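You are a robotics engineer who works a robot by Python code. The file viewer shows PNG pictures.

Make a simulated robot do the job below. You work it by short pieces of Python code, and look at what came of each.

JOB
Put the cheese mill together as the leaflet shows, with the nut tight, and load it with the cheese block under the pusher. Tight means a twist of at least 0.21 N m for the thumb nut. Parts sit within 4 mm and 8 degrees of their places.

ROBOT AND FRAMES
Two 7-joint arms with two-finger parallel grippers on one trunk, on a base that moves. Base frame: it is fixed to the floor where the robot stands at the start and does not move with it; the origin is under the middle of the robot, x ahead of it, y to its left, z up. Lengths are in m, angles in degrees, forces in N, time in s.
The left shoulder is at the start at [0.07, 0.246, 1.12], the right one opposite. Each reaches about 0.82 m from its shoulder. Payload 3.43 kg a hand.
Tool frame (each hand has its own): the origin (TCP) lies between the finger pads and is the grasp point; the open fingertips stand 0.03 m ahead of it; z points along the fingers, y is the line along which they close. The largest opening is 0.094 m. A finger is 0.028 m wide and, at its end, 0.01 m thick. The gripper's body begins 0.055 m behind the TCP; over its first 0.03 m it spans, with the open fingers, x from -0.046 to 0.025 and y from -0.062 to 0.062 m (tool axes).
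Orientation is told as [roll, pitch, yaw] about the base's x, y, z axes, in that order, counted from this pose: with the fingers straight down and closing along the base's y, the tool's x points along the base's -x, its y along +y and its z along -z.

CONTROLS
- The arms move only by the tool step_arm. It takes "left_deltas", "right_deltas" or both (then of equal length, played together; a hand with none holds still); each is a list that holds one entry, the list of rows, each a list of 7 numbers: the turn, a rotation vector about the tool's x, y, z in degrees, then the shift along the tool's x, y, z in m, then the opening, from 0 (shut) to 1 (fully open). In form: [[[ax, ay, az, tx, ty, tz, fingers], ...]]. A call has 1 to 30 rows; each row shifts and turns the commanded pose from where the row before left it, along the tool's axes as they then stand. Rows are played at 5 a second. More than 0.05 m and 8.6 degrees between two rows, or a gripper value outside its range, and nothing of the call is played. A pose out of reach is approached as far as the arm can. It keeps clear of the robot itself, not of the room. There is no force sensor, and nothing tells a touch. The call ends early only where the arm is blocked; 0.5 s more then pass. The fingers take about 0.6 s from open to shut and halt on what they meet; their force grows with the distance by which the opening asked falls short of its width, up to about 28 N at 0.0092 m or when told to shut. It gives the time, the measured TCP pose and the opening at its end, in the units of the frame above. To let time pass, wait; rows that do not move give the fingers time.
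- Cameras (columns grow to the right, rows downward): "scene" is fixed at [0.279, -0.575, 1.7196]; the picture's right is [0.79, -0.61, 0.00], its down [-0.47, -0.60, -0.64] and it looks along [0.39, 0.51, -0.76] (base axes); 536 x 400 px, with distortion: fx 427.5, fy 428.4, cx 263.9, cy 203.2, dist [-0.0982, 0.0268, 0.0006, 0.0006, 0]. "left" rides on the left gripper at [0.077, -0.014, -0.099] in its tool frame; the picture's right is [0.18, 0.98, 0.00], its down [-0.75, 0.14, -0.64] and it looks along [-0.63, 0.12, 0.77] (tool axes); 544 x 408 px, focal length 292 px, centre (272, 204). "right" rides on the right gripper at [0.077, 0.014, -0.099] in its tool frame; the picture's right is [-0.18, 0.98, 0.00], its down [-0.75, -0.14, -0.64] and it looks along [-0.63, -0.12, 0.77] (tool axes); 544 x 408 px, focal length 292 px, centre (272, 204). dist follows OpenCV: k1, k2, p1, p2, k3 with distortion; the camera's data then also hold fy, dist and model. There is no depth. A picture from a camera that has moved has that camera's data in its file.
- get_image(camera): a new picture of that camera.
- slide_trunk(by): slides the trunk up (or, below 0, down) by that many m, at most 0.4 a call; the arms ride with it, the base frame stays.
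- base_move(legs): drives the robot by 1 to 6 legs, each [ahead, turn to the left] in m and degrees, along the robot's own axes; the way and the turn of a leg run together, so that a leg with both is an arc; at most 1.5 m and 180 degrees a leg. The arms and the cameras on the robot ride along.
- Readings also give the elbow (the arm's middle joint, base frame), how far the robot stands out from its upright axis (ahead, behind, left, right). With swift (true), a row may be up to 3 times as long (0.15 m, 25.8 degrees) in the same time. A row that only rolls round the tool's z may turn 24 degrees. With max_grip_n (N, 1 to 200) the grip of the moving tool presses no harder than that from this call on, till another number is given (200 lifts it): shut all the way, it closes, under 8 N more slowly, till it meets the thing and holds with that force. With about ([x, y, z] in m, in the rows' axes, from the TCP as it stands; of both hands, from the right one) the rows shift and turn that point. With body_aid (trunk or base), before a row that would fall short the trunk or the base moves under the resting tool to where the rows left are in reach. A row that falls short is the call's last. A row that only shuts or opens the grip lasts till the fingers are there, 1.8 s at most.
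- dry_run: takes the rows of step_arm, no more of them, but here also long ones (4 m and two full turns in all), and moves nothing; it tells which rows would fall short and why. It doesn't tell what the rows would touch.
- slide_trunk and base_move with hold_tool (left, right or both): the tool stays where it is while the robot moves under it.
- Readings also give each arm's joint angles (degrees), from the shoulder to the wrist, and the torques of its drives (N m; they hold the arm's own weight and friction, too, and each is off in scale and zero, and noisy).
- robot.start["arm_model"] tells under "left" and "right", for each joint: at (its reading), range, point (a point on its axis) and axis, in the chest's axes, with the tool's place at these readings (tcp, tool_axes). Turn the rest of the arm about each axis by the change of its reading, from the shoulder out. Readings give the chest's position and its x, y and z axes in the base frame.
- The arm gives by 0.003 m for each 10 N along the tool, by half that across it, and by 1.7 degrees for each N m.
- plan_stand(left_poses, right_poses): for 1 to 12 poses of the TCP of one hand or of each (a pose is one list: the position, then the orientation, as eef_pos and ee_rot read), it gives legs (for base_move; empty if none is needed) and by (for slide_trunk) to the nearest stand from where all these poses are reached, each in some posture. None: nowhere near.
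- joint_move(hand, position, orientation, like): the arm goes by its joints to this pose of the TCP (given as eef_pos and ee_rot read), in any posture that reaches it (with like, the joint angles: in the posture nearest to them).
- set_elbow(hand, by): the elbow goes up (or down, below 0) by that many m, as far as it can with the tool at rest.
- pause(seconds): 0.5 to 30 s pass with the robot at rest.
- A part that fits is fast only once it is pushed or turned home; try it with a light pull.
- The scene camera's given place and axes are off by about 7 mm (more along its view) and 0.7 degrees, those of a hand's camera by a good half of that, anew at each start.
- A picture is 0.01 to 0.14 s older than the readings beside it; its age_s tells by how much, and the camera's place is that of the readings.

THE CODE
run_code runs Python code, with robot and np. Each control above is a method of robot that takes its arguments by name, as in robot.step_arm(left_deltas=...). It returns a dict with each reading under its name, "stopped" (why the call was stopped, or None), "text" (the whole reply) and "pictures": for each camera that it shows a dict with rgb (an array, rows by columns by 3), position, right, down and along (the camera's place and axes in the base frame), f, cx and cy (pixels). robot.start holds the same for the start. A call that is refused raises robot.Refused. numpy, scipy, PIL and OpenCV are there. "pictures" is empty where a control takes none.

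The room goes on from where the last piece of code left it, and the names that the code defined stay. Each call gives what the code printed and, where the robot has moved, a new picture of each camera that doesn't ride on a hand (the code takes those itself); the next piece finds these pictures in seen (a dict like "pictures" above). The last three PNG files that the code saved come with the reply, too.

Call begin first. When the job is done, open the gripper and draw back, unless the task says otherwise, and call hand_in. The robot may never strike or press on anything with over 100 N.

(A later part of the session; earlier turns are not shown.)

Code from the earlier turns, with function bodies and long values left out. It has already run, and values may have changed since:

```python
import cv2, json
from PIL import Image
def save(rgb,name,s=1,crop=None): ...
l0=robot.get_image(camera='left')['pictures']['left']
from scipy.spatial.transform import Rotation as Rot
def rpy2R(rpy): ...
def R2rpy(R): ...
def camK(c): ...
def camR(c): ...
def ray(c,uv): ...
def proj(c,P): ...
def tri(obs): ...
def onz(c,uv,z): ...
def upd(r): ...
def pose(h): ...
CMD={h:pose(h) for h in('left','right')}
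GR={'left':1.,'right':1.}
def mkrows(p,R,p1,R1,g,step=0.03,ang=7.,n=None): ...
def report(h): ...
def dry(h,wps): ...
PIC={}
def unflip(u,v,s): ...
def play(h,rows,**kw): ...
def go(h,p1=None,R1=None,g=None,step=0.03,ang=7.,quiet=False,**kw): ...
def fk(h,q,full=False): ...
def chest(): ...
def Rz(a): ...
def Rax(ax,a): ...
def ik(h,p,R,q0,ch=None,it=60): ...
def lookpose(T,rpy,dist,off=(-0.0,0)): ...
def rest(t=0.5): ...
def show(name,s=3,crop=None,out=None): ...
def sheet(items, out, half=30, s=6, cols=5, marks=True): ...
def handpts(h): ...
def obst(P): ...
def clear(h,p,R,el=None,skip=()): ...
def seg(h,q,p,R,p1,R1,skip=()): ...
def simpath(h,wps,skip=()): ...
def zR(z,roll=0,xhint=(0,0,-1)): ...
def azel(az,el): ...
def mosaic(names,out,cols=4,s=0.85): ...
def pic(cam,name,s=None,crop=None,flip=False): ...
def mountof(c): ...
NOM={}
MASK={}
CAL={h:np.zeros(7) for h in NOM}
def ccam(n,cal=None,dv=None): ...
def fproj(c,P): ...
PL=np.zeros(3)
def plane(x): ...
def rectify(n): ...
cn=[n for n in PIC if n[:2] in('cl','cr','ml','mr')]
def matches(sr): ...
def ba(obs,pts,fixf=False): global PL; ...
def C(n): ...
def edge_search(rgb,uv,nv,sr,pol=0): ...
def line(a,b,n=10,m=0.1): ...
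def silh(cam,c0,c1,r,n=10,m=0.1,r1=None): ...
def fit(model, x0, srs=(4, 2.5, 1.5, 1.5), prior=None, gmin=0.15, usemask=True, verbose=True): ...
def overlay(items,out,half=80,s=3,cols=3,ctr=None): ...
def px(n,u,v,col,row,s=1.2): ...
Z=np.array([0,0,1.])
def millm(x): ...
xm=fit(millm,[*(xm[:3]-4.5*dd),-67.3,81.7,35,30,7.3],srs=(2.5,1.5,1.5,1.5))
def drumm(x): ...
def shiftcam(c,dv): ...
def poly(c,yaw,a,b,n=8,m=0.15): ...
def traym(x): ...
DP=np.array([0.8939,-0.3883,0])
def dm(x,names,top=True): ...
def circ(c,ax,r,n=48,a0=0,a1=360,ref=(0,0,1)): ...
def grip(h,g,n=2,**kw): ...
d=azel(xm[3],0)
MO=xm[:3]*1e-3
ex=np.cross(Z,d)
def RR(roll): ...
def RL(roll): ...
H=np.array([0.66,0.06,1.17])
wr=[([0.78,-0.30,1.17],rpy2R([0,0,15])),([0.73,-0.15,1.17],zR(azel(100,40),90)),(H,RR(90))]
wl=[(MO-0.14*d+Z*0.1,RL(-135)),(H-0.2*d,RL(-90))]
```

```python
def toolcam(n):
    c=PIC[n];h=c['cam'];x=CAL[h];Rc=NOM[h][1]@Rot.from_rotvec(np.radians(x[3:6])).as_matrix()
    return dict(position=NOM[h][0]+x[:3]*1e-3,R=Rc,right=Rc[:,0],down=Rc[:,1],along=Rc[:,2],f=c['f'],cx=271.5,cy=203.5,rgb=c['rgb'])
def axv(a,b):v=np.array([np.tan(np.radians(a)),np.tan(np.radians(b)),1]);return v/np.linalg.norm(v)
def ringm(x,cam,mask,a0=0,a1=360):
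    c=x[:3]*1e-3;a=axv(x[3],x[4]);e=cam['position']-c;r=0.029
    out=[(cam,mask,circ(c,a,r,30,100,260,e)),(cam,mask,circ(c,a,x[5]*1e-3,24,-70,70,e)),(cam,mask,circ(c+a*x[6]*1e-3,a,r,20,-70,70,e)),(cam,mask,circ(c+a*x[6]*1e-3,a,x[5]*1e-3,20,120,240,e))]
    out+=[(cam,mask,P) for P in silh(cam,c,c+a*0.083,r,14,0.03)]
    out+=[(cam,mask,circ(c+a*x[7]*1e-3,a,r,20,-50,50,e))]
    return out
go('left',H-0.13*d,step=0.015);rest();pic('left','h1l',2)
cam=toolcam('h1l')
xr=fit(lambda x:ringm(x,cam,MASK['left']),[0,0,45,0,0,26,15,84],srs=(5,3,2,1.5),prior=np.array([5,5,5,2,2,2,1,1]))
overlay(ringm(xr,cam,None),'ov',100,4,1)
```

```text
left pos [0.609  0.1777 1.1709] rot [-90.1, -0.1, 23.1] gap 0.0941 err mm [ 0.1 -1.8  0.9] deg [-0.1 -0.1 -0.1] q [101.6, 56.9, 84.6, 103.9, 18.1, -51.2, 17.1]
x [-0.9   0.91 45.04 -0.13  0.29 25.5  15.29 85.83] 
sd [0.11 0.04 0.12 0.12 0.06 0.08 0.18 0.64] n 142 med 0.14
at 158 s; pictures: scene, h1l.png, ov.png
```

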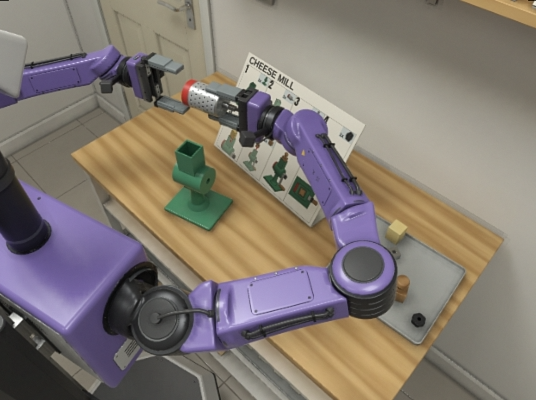

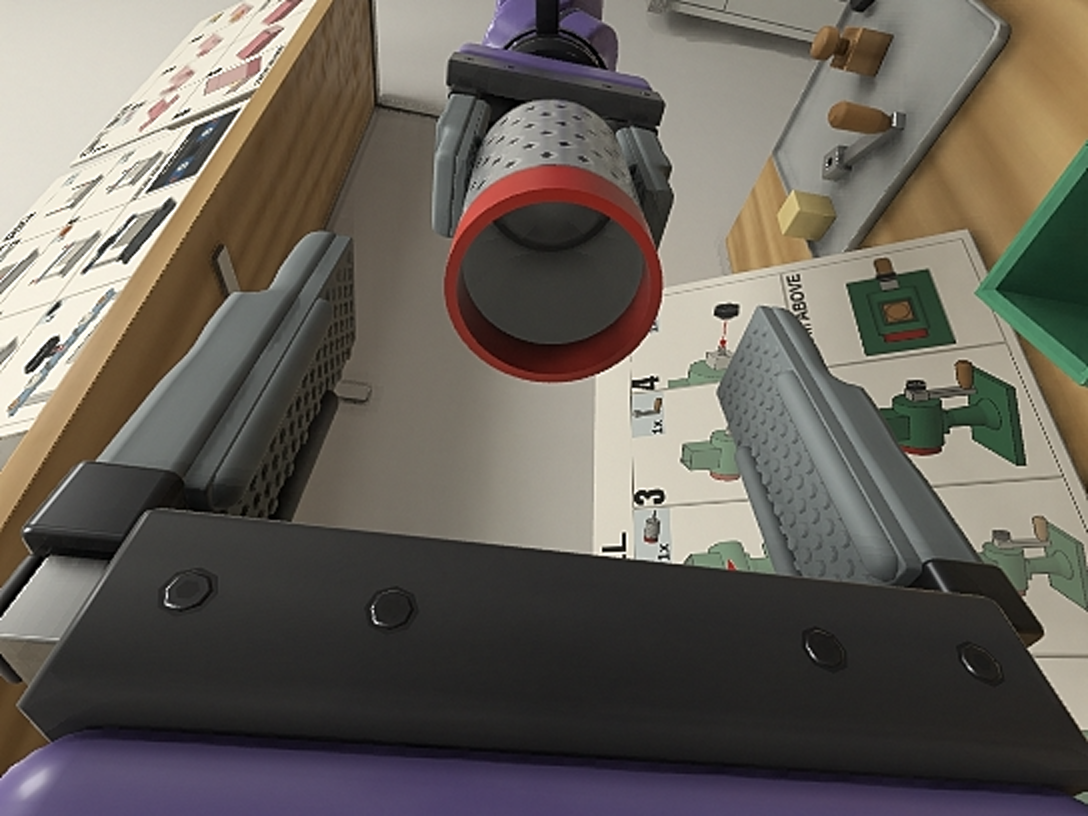

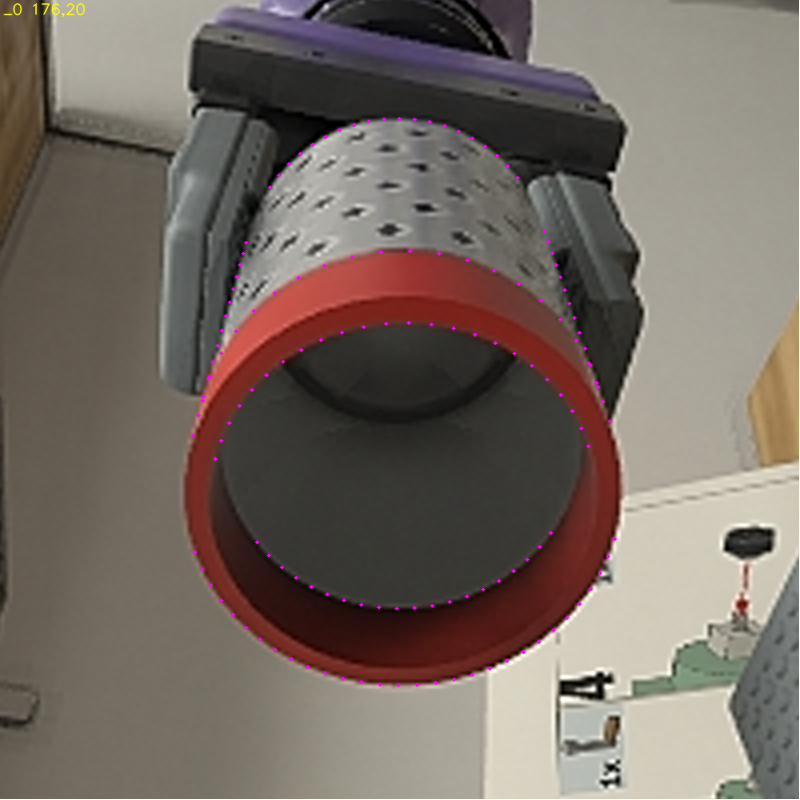

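```python
def rel(h,t=(0,0,0),w=(0,0,0),**kw):
    p,R=CMD[h];return go(h,p+R@np.array(t,float)*1e-3,R@Rot.from_rotvec(np.radians(w)).as_matrix(),**kw)
rel('left',(-0.9,0.9,43),step=0.01);rest();pic('left','h2l')
cam=toolcam('h2l')
xr=fit(lambda x:ringm(x,cam,MASK['left']),[0,0,2,0,0,25.5,15.3,85.8],srs=(4,3,2,1.5),prior=np.array([5,5,5,2,2,.2,.2,.5]))
assert abs(xr[0])<2.5 and abs(xr[1])<2.5
if abs(xr[1])>0.6: rel('left',(0,xr[1],0))
grip('left',0.72);grip('left',0,max_grip_n=15);grip('left',0,max_grip_n=200)
pic('left','h3l',2);report('right')
```

```text
left pos [0.6262 0.1393 1.169 ] rot [-90.1, -0.1, 23.1] gap 0.0941 err mm [-0.4 -1.  -0.1] deg [-0.1 -0.1 -0.1] q [101.4, 51.0, 84.6, 103.5, 17.5, -44.7, 14.1]
x [-1.06 -0.94  2.63  0.06  0.31 25.74 15.64 85.81] 
sd [0.07 0.03 0.06 0.08 0.05 0.06 0.1  0.36] n 142 med 0.13
left pos [0.6262 0.1393 1.1695] rot [-90.1, 0.0, 23.1] gap 0.0941 err mm [-0.4 -1.  -0.5] deg [-0.1 -0.  -0.1] q [101.5, 51.0, 84.6, 103.5, 17.5, -44.7, 14.2]
left pos [0.6266 0.1395 1.1695] rot [-90.1, 0.0, 23.1] gap 0.068 err mm [-0.  -0.8 -0.5] deg [-0.1 -0.  -0.1] q [101.6, 51.0, 84.6, 103.4, 17.5, -44.8, 14.3]
left pos [0.6267 0.1392 1.1692] rot [-90.3, 0.0, 23.2] gap 0.058 err mm [ 0.1 -1.1 -0.8] deg [-0.3 -0.1  0. ] q [101.5, 51.0, 84.6, 103.5, 17.5, -44.6, 14.2]
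left pos [0.6264 0.1396 1.1693] rot [-90.2, -0.2, 23.3] gap 0.0576 err mm [-0.2 -0.7 -0.7] deg [-0.1 -0.3  0.1] q [101.5, 51.1, 84.6, 103.6, 17.4, -44.6, 14.1]
right pos [0.661  0.0597 1.1682] rot [90.2, 0.4, 23.2] gap 0.0576 err mm [ 1.  -0.3 -1.8] deg [0.  0.4 0. ] q [113.2, 57.8, 70.8, 105.2, 28.2, -51.7, 10.1]
at 163 s; pictures: scene, h3l.png
```

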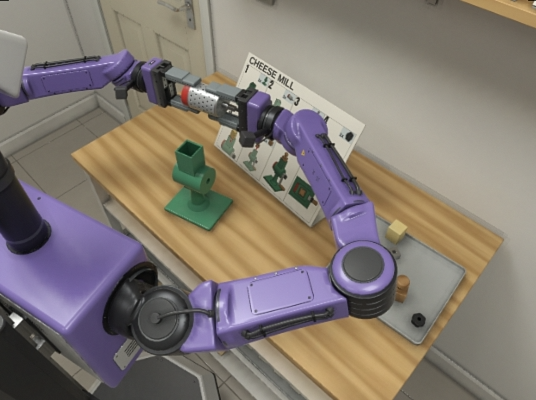

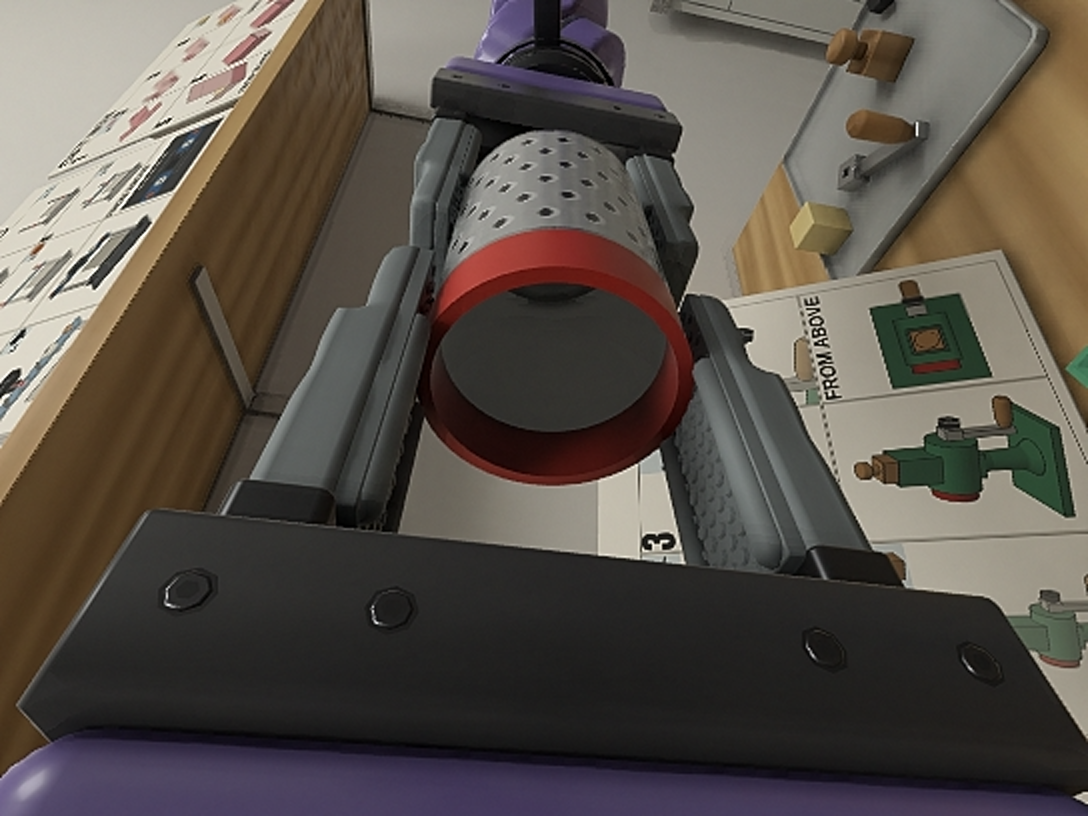

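```python
grip('right',1)
go('right',H+0.03*d,step=0.01);rest();pic('right','s0')
go('right',H+0.10*d,step=0.02);rest();pic('right','s1')
go('right',H+0.075*d+0.0*Z,RR(135));rest();pic('right','s2')
go('right',H+0.075*d+0.0*Z,RR(180));rest();pic('right','s3')
pic('left','h4l')
cam=toolcam('h4l')
xr=fit(lambda x:ringm(x,cam,MASK['left']),xr,srs=(3,2,1.5),prior=np.array([5,5,5,2,2,.2,.2,.5]))
overlay(ringm(xr,cam,None),'ov',100,4,1)
sheet([(n,fproj(C(n),H+0.025*d)[0]) for n in('s0','s1','s2','s3')],'sh',55,7,2)
```

```text
right pos [0.661  0.0614 1.1706] rot [90.2, 0.3, 22.7] gap 0.0937 err mm [1.  1.4 0.6] deg [ 0.1  0.4 -0.5] q [113.4, 58.0, 70.7, 105.6, 28.0, -50.9, 10.0]
right pos [0.6725 0.0333 1.1698] rot [90.2, 0.3, 22.7] gap 0.0937 err mm [ 0.7  0.9 -0.2] deg [ 0.1  0.4 -0.5] q [114.4, 61.9, 69.5, 105.4, 27.7, -55.5, 12.6]
right pos [ 0.7011 -0.0322  1.1707] rot [90.2, 0.3, 22.7] gap 0.0937 err mm [ 1.8 -0.3  0.7] deg [ 0.1  0.4 -0.5] q [116.2, 69.3, 67.5, 102.1, 27.9, -67.9, 19.1]
right pos [ 0.6894 -0.0086  1.1704] rot [90.0, 45.2, 23.1] gap 0.0937 err mm [-0.1  0.4  0.4] deg [-0.1  0.2 -0.1] q [122.5, 65.3, 59.9, 103.4, 32.2, -64.4, 58.9]
right pos [ 0.6901 -0.0084  1.1694] rot [-105.1, 89.7, -172.0] gap 0.0937 err mm [ 0.6  0.6 -0.6] deg [-0.   0.3 -0.1] q [125.6, 64.1, 55.0, 103.1, 35.4, -65.2, 101.4]
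x [-0.24  0.15  3.17  0.07  0.32 25.85 15.79 86.14] 
sd [0.07 0.03 0.07 0.08 0.05 0.06 0.1  0.38] n 142 med 0.17
at 172 s; pictures: scene, ov.png, sh.png
```

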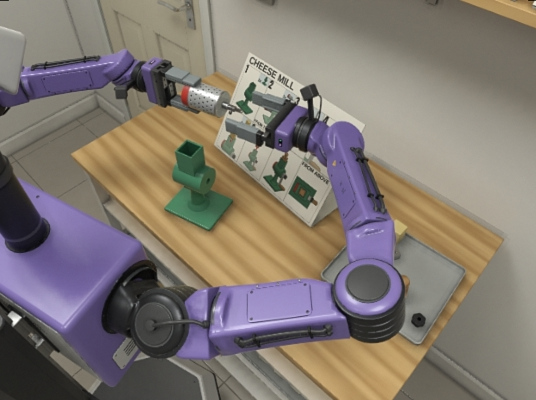

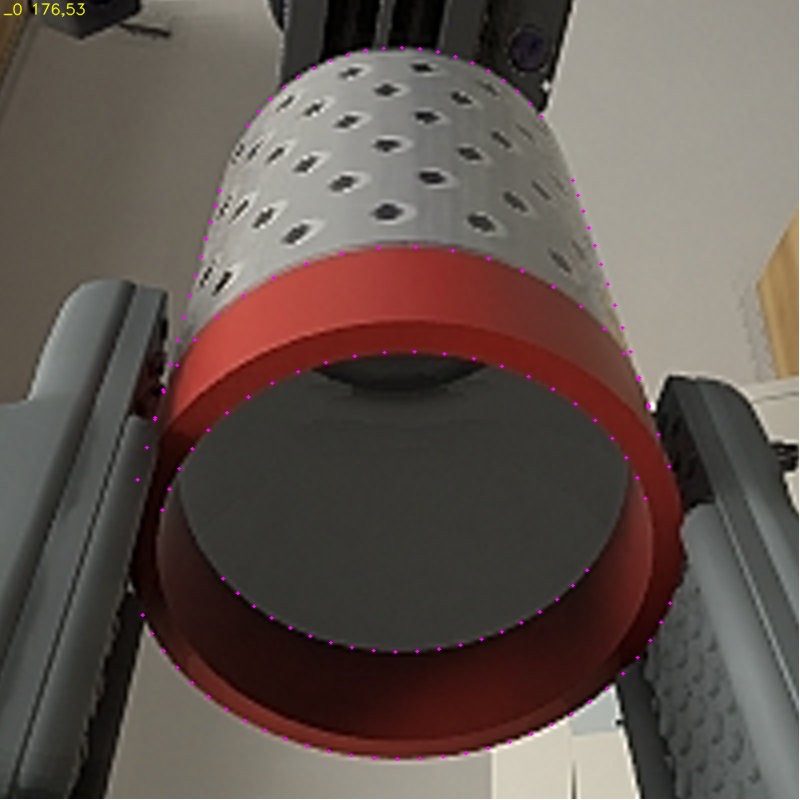

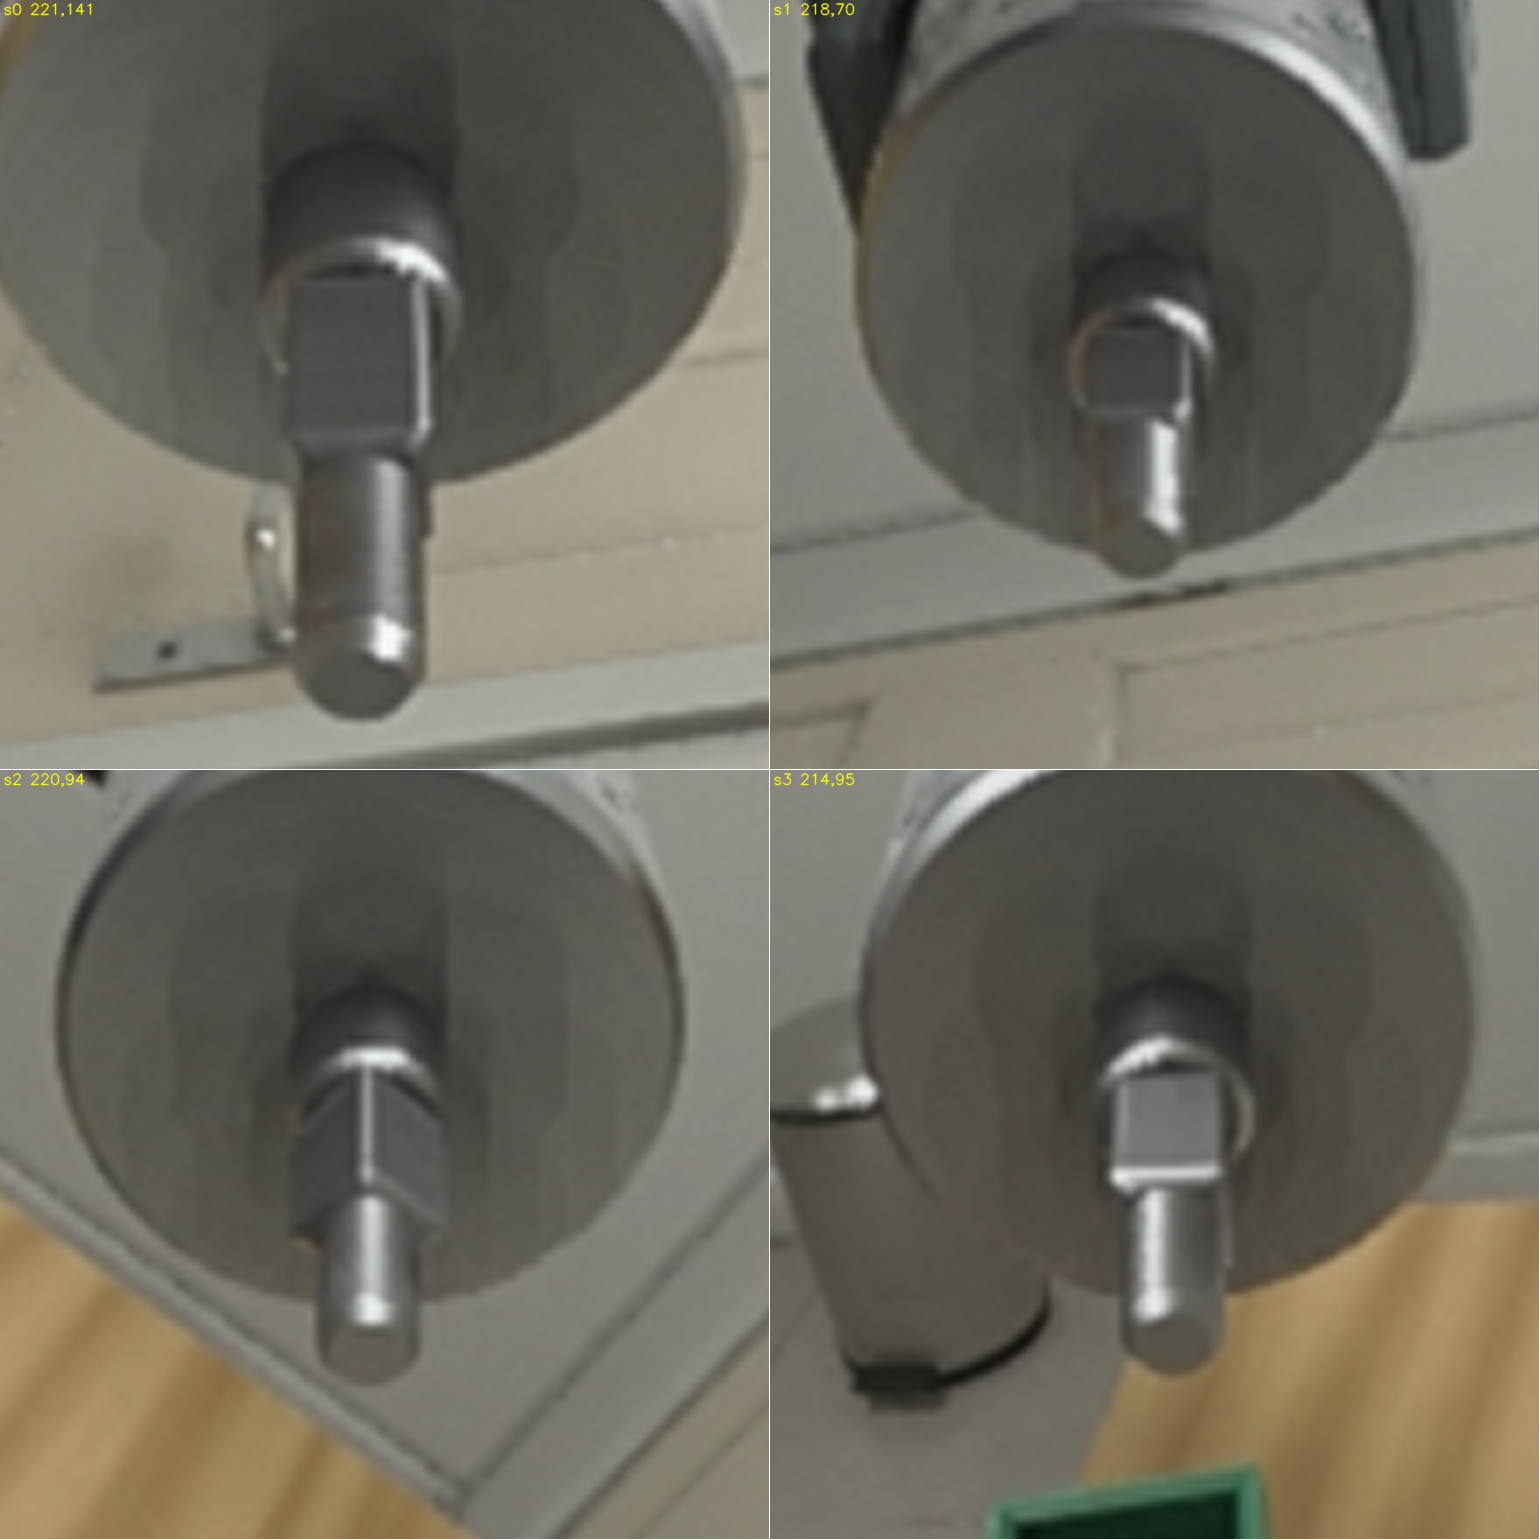

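```python
l0['cam']='left';PIC['l0']=l0
def mf(P):return np.round(np.array([(P-MO)@d,(P-MO)@ex,P[2]-MO[2]])*1e3,1)
for o_ in [dict(h0r=(108,132),l0=(447,190)),dict(h0r=(190,262),l0=(490,315),h0l=(940,259)),dict(h0r=(122,331),l0=(371,338),h0l=(876,206)),dict(h0r=(8,181),l0=(311,220),h0l=(946,79))]:
    P,e=tri([(C(n),np.array(v)/2-0.25) for n,v in o_.items()]);print(P,mf(P),np.abs(e).max())
def onplane(c,uv,P0,n):
    o,v=ray(c,uv);return o+v*((P0-o)@n)/(v@n)
for o_ in [dict(mr3=px(0,286,788,0,1),mr4=px(0,903,711,1,1),mr2=px(0,1429,201,2,0)),dict(mr3=px(0,433,769,0,1),mr4=px(0,1010,700,1,1)),dict(ml4=px(0,881,756,1,1),ml3=px(0,302,707,0,1)),dict(ml4=px(0,1031,771,1,1),ml3=px(0,416,713,0,1),ml2=px(0,1844,169,2,0))]:
    P,e=tri([(C(n),v) for n,v in o_.items()]);print(P,mf(P),np.abs(e).max())
```

```text
[0.5666 0.1342 1.0365] [ 16.5 -24.2  92.3] 1.1
[0.6092 0.1543 1.0336] [14.8 22.9 89.4] 3.1
[0.6279 0.111  1.0337] [62.  23.1 89.5] 1.2
[0.5845 0.0926 1.0344] [ 61.8 -24.1  90.2] 1.5
[0.5727 0.0342 0.8252] [ 110.8  -57.9 -119.1] 3.4
[0.6805 0.0788 0.8277] [ 112.3   58.8 -116.6] 0.3
[0.621  0.2124 0.8304] [ -33.9   56.6 -113.9] 1.6
[0.5147 0.1651 0.8281] [ -32.3  -59.7 -116.2] 2.4
at 172 s; pictures: none, as the robot has not moved
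```

```python
G=dict(L=83.2,Ro=35,Ri=30,Rh=7.3,sc=38.8,co=23.5,ci=20.5,ct=90,ps=39,pa=72,pb=58,pz=-114)
def sdbox(P,c,h):q=abs(P-c)-h;return np.linalg.norm(np.maximum(q,0),axis=-1)+np.minimum(q.max(-1),0)
def inside(P,g):
    r=np.hypot(P[...,1],P[...,2]);s=P[...,0];e=0.4
    a=(r<g['Ro']-e)&(s>e)&(s<g['L']-e)&((r>g['Ri']+e)|((s>g['L']-6)&(r>g['Rh']+e)))
    m=np.maximum(abs(s-g['sc']),abs(P[...,1]));a|=(m<g['co']-e)&(m>g['ci']+e)&(P[...,2]>25)&(P[...,2]<g['ct']-e)
    a|=(np.hypot(s-g['sc'],P[...,1])<19)&(P[...,2]<-34)&(P[...,2]>g['pz'])
    return a
def milledges(g,camloc):
    X=np.array([1.,0,0]);E=[circ(0*X,X,g['Ro']),circ(0*X,X,g['Ri']),circ(g['L']*X,X,g['Ro']),circ(g['L']*X,X,g['Rh'],20)]
    E+=silh({'position':camloc},0*X,g['L']*X,g['Ro'],12)
    c=np.array([g['sc'],0,g['ct']]);E+=poly(c,0,g['co'],g['co'])+poly(c,0,g['ci'],g['ci'])
    for sx in(-1,1):
        for sy in(-1,1):E.append(line(c+[sx*g['co'],sy*g['co'],0],c+[sx*g['co'],sy*g['co'],-50]))
    E+=poly(np.array([g['ps'],0,g['pz']]),0,g['pa'],g['pb'],14,0.08)
    return E
def millR(x):return Rz(x[3])@(Rot.from_euler('xy',x[4:6],degrees=True).as_matrix() if len(x)>4 else np.eye(3))
def greenmask(rgb):
    f=rgb.astype(float);m=((f[...,1]>1.18*f[...,0])&(f[...,1]>1.08*f[...,2])&(f[...,1]>18)).astype(np.uint8)
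    return cv2.dilate(cv2.morphologyEx(m,cv2.MORPH_OPEN,np.ones((2,2),np.uint8)),np.ones((5,5),np.uint8))
def millvis(cam,x,g,occ=None,plate=True):
    Rm=millR(x);cl=Rm.T@(cam['position']*1e3-x[:3]);gm=greenmask(cam['rgb']);V=[]
    for k,P in enumerate(milledges(g,cl)):
        u=cl-P;u/=np.linalg.norm(u,axis=1)[:,None];Q=P[:,None]+u[:,None]*np.arange(1,200,0.8)[None,:,None]
        v=~inside(Q,g).any(1)
        if occ is not None:v&=~occ((Q@Rm.T+x[:3])*1e-3).any(1)
        if k>=18:
            mid=P.mean(0)-[g['ps'],0,g['pz']];v&=plate and (mid@(cl-P.mean(0))<0)
        uv=fproj(cam,(P@Rm.T+x[:3])*1e-3);v&=(uv[:,0]>2)&(uv[:,0]<541)&(uv[:,1]>2)&(uv[:,1]<405)
        v&=gm[np.clip(uv[:,1].astype(int),0,407),np.clip(uv[:,0].astype(int),0,543)]>0
        idx=np.where(v)[0]
        for run in np.split(idx,np.where(np.diff(idx)>1)[0]+1):
            if len(run)>=3:V.append((k,run))
    return V
def millitems(cam,x,g,V,mask=None):
    Rm=millR(x);E=milledges(g,Rm.T@(cam['position']*1e3-x[:3]))
    return [(cam,mask,(E[k][run]@Rm.T+x[:3])*1e-3) for k,run in V]
mn=['mr%d'%i for i in range(5)]+['ml%d'%i for i in range(5)]+['h0r','h0l','l0','s1']
CC={n:C(n) for n in mn};VV={n:millvis(CC[n],xm[:4],G) for n in mn};gk=list(G)
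def full(x):
    g=dict(zip(gk,x[4:16]));out=[]
    for i,n in enumerate(mn):out+=millitems(shiftcam(CC[n],x[16+3*i:19+3*i]),x[:4],g,VV[n],MASK[PIC[n]['cam']])
    return out
xf=fit(full,np.r_[xm[:4],[G[k] for k in gk],np.zeros(3*len(mn))],srs=(2.5,1.5,1.2),prior=np.r_[np.ones(16)*5,np.ones(30)*0.3,np.ones(12)*0.6])
G=dict(zip(gk,xf[4:16]));print({k:round(v,1) for k,v in G.items()})
overlay(full(xf),'ov',110,2,4)
```

```text
x [ 581.98  159.38  944.29  -66.86   83.87   34.9    29.86    7.37   39.99   23.84   20.32   89.94   40.1    74.72   59.14 -113.81    0.04    0.08    0.01
    0.36   -0.04    0.41   -0.11    0.27    0.11   -0.19   -0.52   -0.06   -0.17    0.09    0.14    0.07    0.01   -0.07    0.38    0.12   -0.29    0.05
    0.19   -0.31   -0.08   -0.31    0.37   -0.48    0.1    -0.14    1.11   -0.42   -0.72    0.81   -0.38   -1.42   -0.85    0.75    0.83   -0.55    0.08
    0.62] 
sd [0.1  0.11 0.1  0.02 0.07 0.02 0.02 0.03 0.05 0.02 0.03 0.05 0.09 0.11 0.06 0.1  0.1  0.2  0.1  0.1  0.18 0.1  0.1  0.17 0.1  0.13 0.18 0.12 0.1  0.17 0.17
 0.12 0.17 0.11 0.14 0.14 0.1  0.12 0.16 0.1  0.14 0.14 0.16 0.1  0.18 0.11 0.11 0.26 0.22 0.18 0.26 0.24 0.12 0.11 0.2  0.12 0.25 0.18] n 1909 med 0.13
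{'L': np.float64(83.9), 'Ro': np.float64(34.9), 'Ri': np.float64(29.9), 'Rh': np.float64(7.4), 'sc': np.float64(40.0), 'co': np.float64(23.8), 'ci': np.float64(20.3), 'ct': np.float64(89.9), 'ps': np.float64(40.1), 'pa': np.float64(74.7), 'pb': np.float64(59.1), 'pz': np.float64(-113.8)}
at 172 s; pictures: ov.png
```

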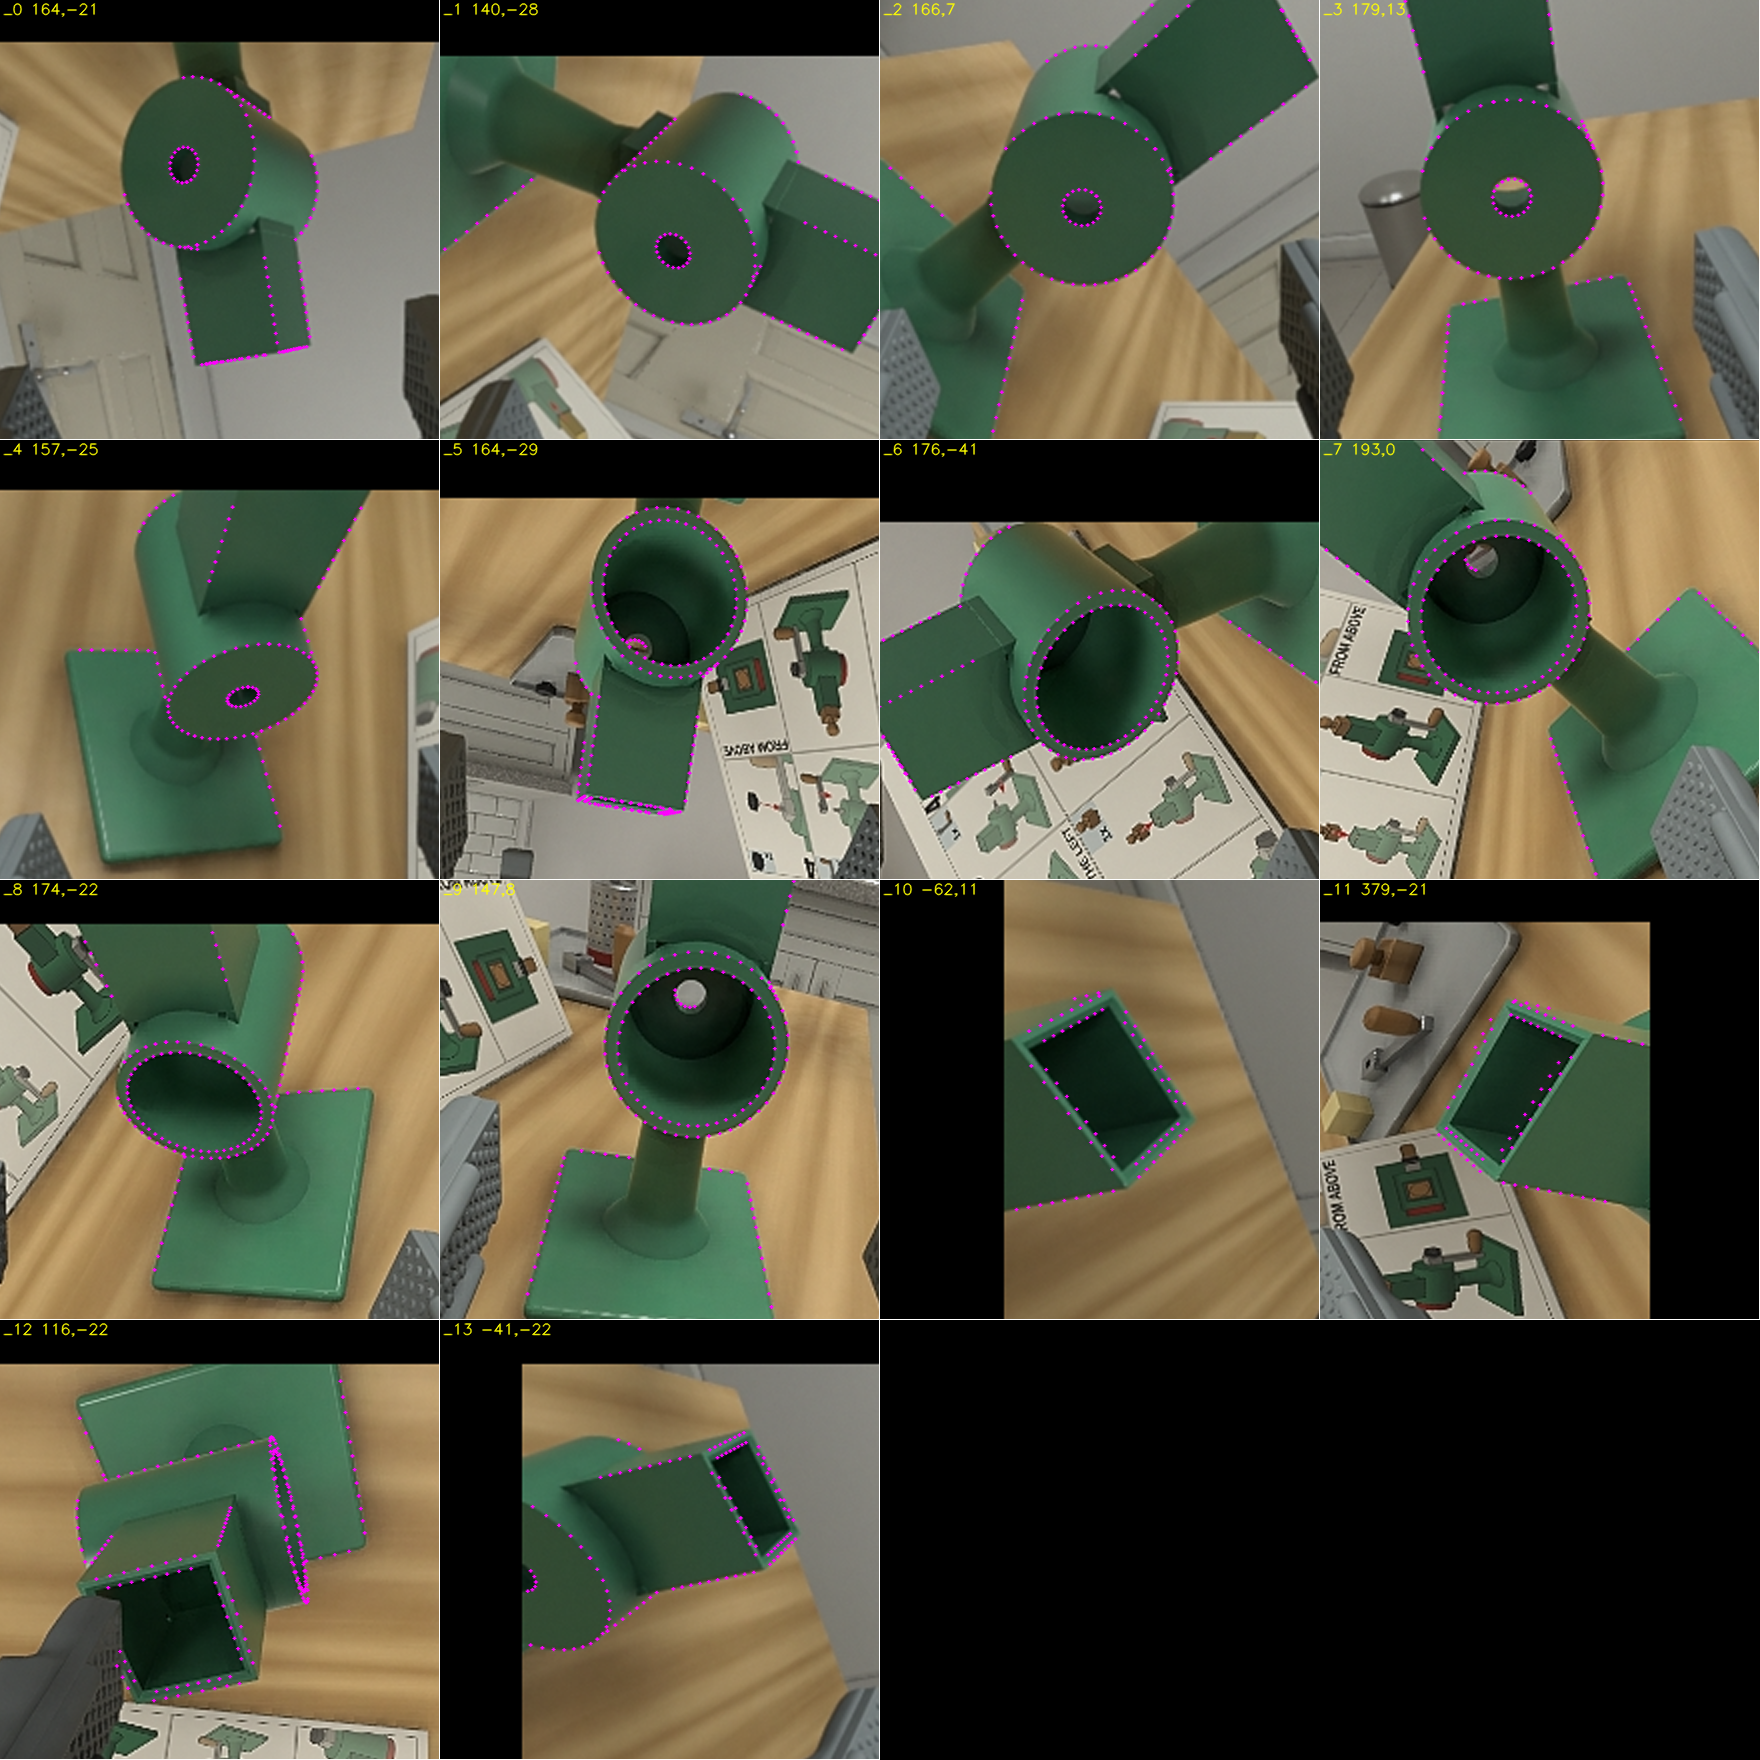

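```python
def rect2(names,u0,u1,v0,v1,k):
    O,U,V=plane(PL);gx,gy=np.meshgrid(np.arange(u0,u1,1/k),np.arange(v1,v0,-1/k));acc=0;ws=0
    P=O+gx.reshape(-1,1)*1e-3*U+gy.reshape(-1,1)*1e-3*V
    for n in names:
        c=ccam(n);uv=fproj(c,P).reshape(*gx.shape,2).astype(np.float32)
        im=cv2.remap(np.ascontiguousarray(c['rgb']),uv[...,0],uv[...,1],cv2.INTER_CUBIC).astype(float);m=cv2.remap(MASK[PIC[n]['cam']],uv[...,0],uv[...,1],cv2.INTER_NEAREST)>0
        J=np.stack([np.gradient(uv,axis=1),np.gradient(uv,axis=0)],-1);w=m*(np.linalg.svd(J,compute_uv=False)[...,1]*k)**6
        acc=acc+im*w[...,None];ws=ws+w
    return (acc/(ws[...,None]+1e-9)).clip(0,255).astype(np.uint8)
im=rect2([n for n in cn if n[0]=='c'],205,420,5,275,5)
im=np.clip(cv2.addWeighted(im.astype(float),2.0,cv2.GaussianBlur(im.astype(float),(0,0),4),-1.0,0)*1.2,0,255).astype(np.uint8)
Image.fromarray(im).save('leaf.png')
```

```text
at 172 s; pictures: leaf.png
```

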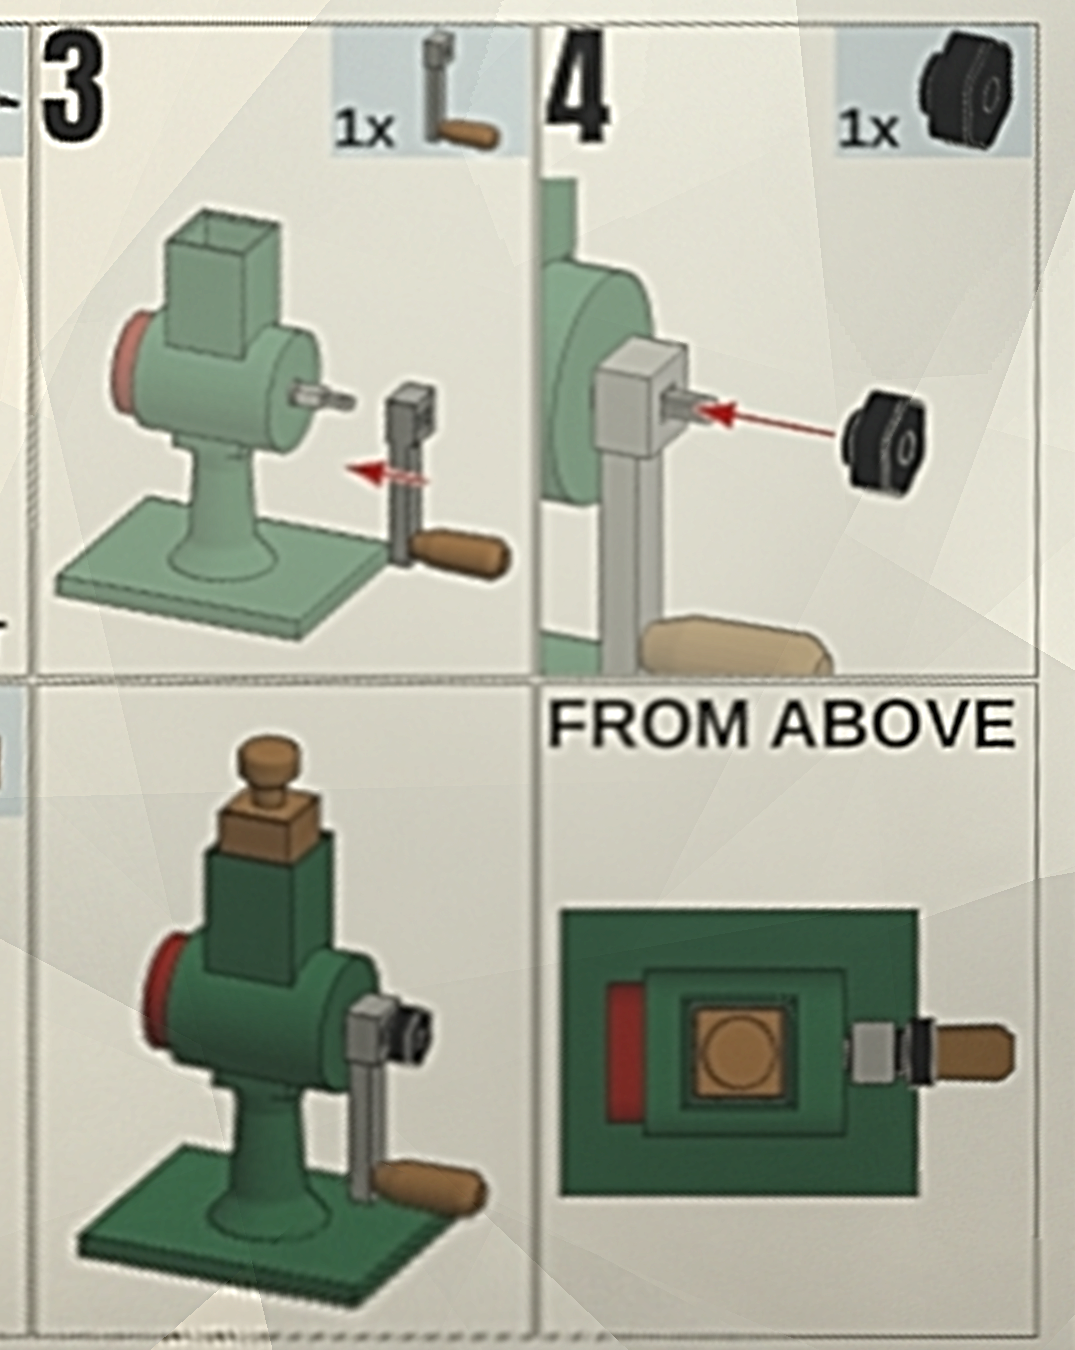

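```python
xM=xf[:4].copy();MO=xM[:3]*1e-3;d=azel(xM[3],0);ex=np.cross(Z,d)
go('right',H+0.16*d,RR(135))
wl=[(MO-0.18*d+Z*0.2,RL(-90)),(MO-0.17*d+Z*0.05,RL(-90)),(MO-0.155*d,RL(-90))]
simpath('left',wl)
for w in wl:go('left',*w,step=0.02)
def drumocc(p,R,z0):
    def f(Q):
        q=(Q-p)@R;r=np.hypot(q[...,0],q[...,1]);z=q[...,2]-z0
        return ((r<0.031)&(z>0)&(z<0.089))|((r<0.008)&(z>0)&(z<0.136))|((abs(q[...,0])<0.016)&(abs(q[...,1])<0.048)&(q[...,2]<0.032)&(q[...,2]>-0.06))
    return f
def locmill(n,occ=None,x0=None,show=True):
    cam=C(n);x0=xM if x0 is None else x0;V=millvis(cam,x0,G,occ);m=MASK[PIC[n]['cam']] if occ is None else None
    x=fit(lambda x:millitems(cam,x,G,V,m),x0,srs=(4,2.5,1.5,1.2),prior=np.array([3,3,3,1.]))
    if show:overlay(millitems(cam,x,G,V),'ov_'+n,130,3,1)
    return x
def insstate(n,show=True):
    global xr
    cam=toolcam(n)
    xr=fit(lambda x:ringm(x,cam,None)[:4]+ringm(x,cam,None)[4:]*(ins_sil),xr,srs=(3,2,1.5),prior=np.array([2,2,3,1,1,.1,.1,.3]),verbose=False)
    p,R=C(n)['tool'];x=locmill(n,drumocc(p,R,xr[2]*1e-3),show=show)
    Rm=millR(x);e=Rm.T@((p+R@(xr[:3]*1e-3))*1e3-x[:3]);a=Rm.T@R@axv(*xr[3:5])
    print('drum in hand',np.round(xr[:5],2));print('ring end (s,t,z)',np.round(e,2),'front',np.round(e+86*a,2),'tilt t,z deg',np.round(np.degrees(a[1:]),2))
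    return e,a,x
ins_sil=1
rest();pic('left','i0',2);e,a,x=insstate('i0')
```

```text
right pos [ 0.7224 -0.0861  1.17  ] rot [90.0, 45.0, 22.9] gap 0.0937 err mm [-0.5  1.   0. ] deg [-0.   0.  -0.2] q [122.8, 73.1, 59.1, 97.6, 31.8, -79.2, 67.1]
[0.511 0.325 1.144] [-90.  -0.  23.] q [ 98.  80.  85. 103.  24. -80.  26.] err 0.0000 clear 0.058 mill jump 6 elbow [0.1  0.46 1.13]
[0.515 0.316 0.994] [-90.  -0.  23.] q [ 84.  75.  77.  99.  26. -80.   2.] err 0.0000 clear 0.089 table jump 5 elbow [0.12 0.47 1.1 ]
[0.521 0.302 0.944] [-90.  -0.  23.] q [ 79.  71.  75.  96.  27. -78.  -6.] err 0.0000 clear 0.039 table jump 4 elbow [0.14 0.47 1.09]
left pos [0.5129 0.3244 1.1447] rot [-89.9, -0.4, 23.2] gap 0.0576 err mm [ 1.7 -0.5  0.4] deg [ 0.2 -0.3  0.1] q [100.1, 79.4, 82.5, 102.8, 24.0, -79.6, 24.6]
left pos [0.5149 0.3144 0.9932] rot [-89.9, -0.4, 23.2] gap 0.0576 err mm [-0.3 -1.3 -1.1] deg [ 0.2 -0.3  0.1] q [87.8, 75.5, 72.6, 99.8, 26.7, -79.1, 1.3]
left pos [0.5215 0.2983 0.9432] rot [-89.9, -0.4, 23.2] gap 0.0576 err mm [ 0.4 -3.6 -1.1] deg [ 0.2 -0.3  0.1] q [78.4, 71.0, 75.4, 96.9, 26.5, -77.0, -6.1]
x [581.3  160.89 943.67 -66.91] 
sd [0.18 0.28 0.05 0.06] n 101 med 0.12
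drum in hand [-0.25  0.18  3.17  0.12  0.28]
ring end (s,t,z) [-150.24    0.85   -0.72] front [-64.24   0.76  -1.39] tilt t,z deg [-0.06 -0.45]
at 180 s; pictures: scene, i0.png, ov_i0.png
```

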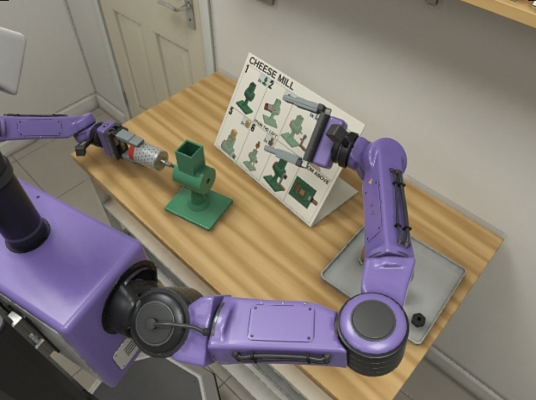

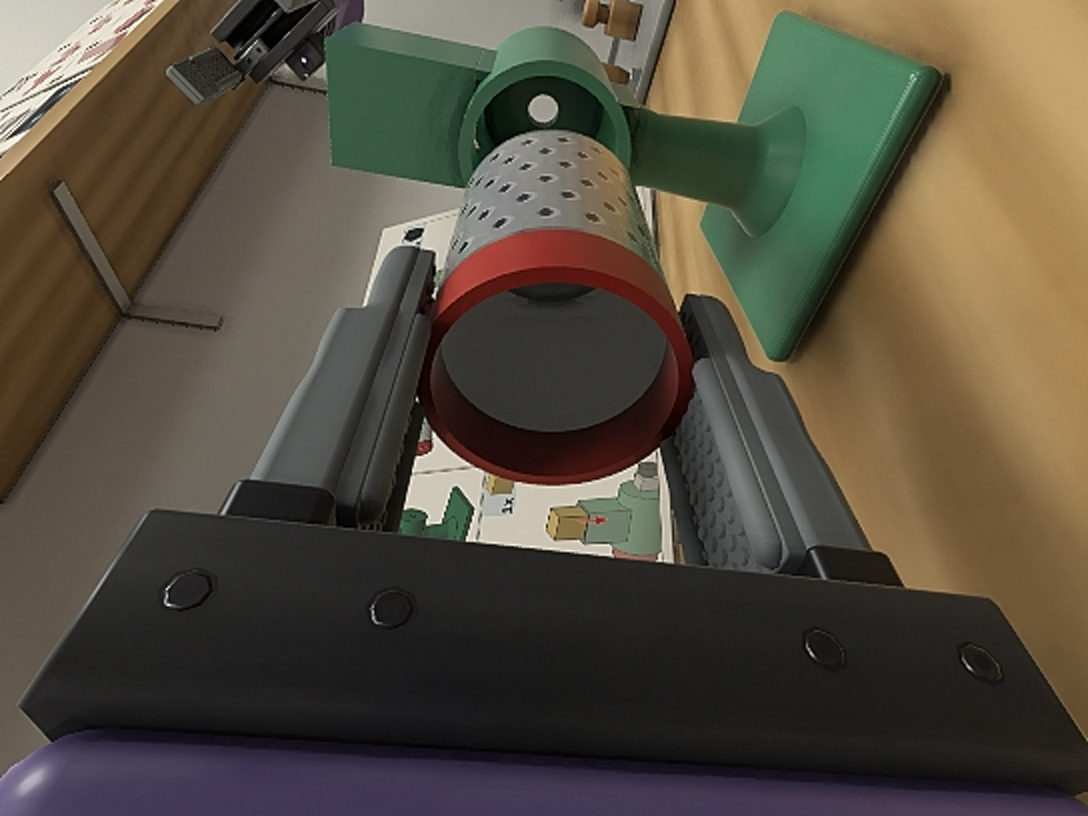

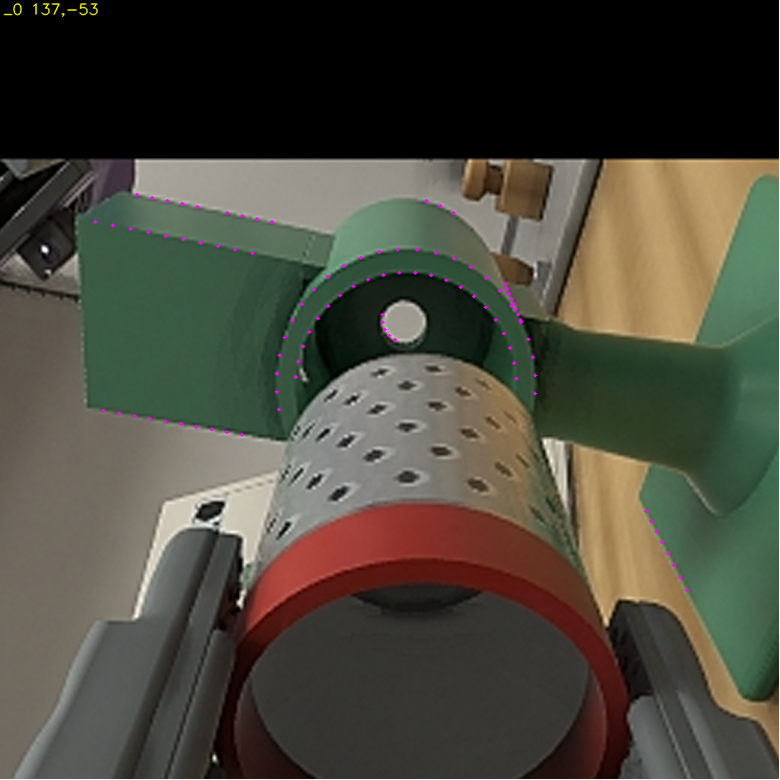

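```python
def mv(h,s=0,t=0,z=0,rt=0,rz=0,rs=0,**kw):
    # shift in mill axes (mm); rt: about ex, rz: about Z, rs: about d (deg)
    p,R=CMD[h];w=np.radians(rt*ex+rz*Z+rs*d)
    return go(h,p+(s*d+t*ex+z*Z)*1e-3,Rot.from_rotvec(w).as_matrix()@R,**kw)
mv('left',30,-0.8,0.8,rt=-0.4,step=0.01)
mv('left',26,step=0.005)
rest();pic('left','i1');e,a,x=insstate('i1')
```

```text
left pos [0.5323 0.2721 0.9437] rot [-90.5, -0.1, 23.2] gap 0.0576 err mm [ 0.2 -1.9 -1.4] deg [-0.1 -0.1  0.1] q [78.3, 68.7, 75.1, 99.0, 26.3, -72.2, -8.8]
left pos [0.5433 0.2505 0.945 ] rot [-90.5, -0.1, 23.2] gap 0.0576 err mm [ 1.   0.4 -0.1] deg [-0.1 -0.1  0.1] q [78.6, 66.3, 75.0, 100.5, 25.6, -67.4, -10.7]
x [582.85 160.22 943.8  -66.27] 
sd [0.18 0.26 0.05 0.18] n 74 med 0.12
drum in hand [-0.27  0.21  3.2   0.07  0.26]
ring end (s,t,z) [-96.4    2.78   0.08] front [-10.41   1.99   0.25] tilt t,z deg [-0.53  0.11]
at 184 s; pictures: scene, ov_i1.png
```

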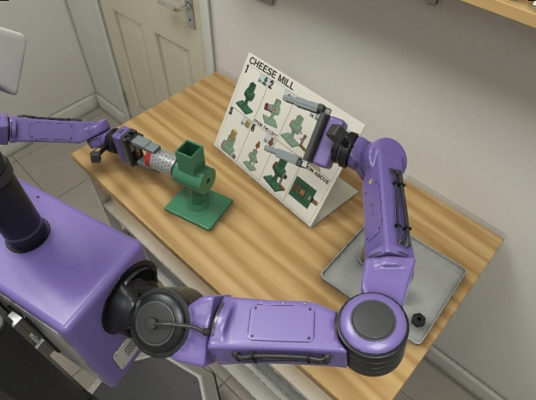

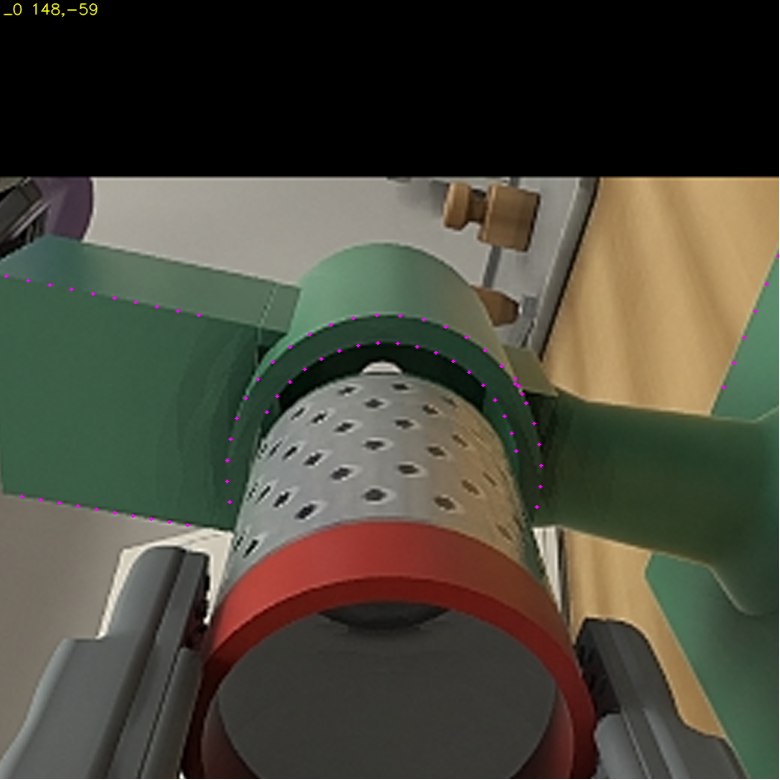

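```python
def campose(h,campos,R):return np.array(campos)-R@(NOM[h][0]+CAL[h][:3]*1e-3),R
pv=campose('right',MO-0.015*d+Z*0.265,rpy2R([0,12,23]))
w0=(MO+0.16*d+0.05*ex+0.2*Z,zR(azel(113,55),90))
simpath('right',[w0,pv]);print(pv[0])
go('right',*w0);go('right',*pv,step=0.02);rest();pic('right','i1r',2);
```

```text
[0.691 0.032 1.144] [35.  0. 23.] q [136.  42.  59.  92.  -7. -81.  60.] err 0.0000 clear 0.110 mill jump 5 elbow [ 0.57 -0.36  1.28]
[0.638 0.184 1.095] [ 0. 12. 23.] q [ 124.  -11.   54.   45.   12. -120.   87.] err 0.0001 clear 0.023 mill jump 16 elbow [ 0.53 -0.1   1.26]
[0.6376 0.1836 1.0947]
right pos [0.6921 0.0318 1.1424] rot [35.2, 0.3, 22.8] gap 0.0937 err mm [ 1.3 -0.1 -1.9] deg [ 0.1  0.4 -0.2] q [135.0, 41.8, 59.0, 91.9, -7.5, -81.1, 60.7]
right pos [0.638  0.1822 1.0958] rot [0.1, 12.2, 22.6] gap 0.0937 err mm [ 0.4 -1.4  1.1] deg [ 0.   0.2 -0.4] q [124.3, -10.8, 53.7, 45.1, 13.0, -120.8, 87.0]
at 190 s; pictures: scene, i1r.png
```

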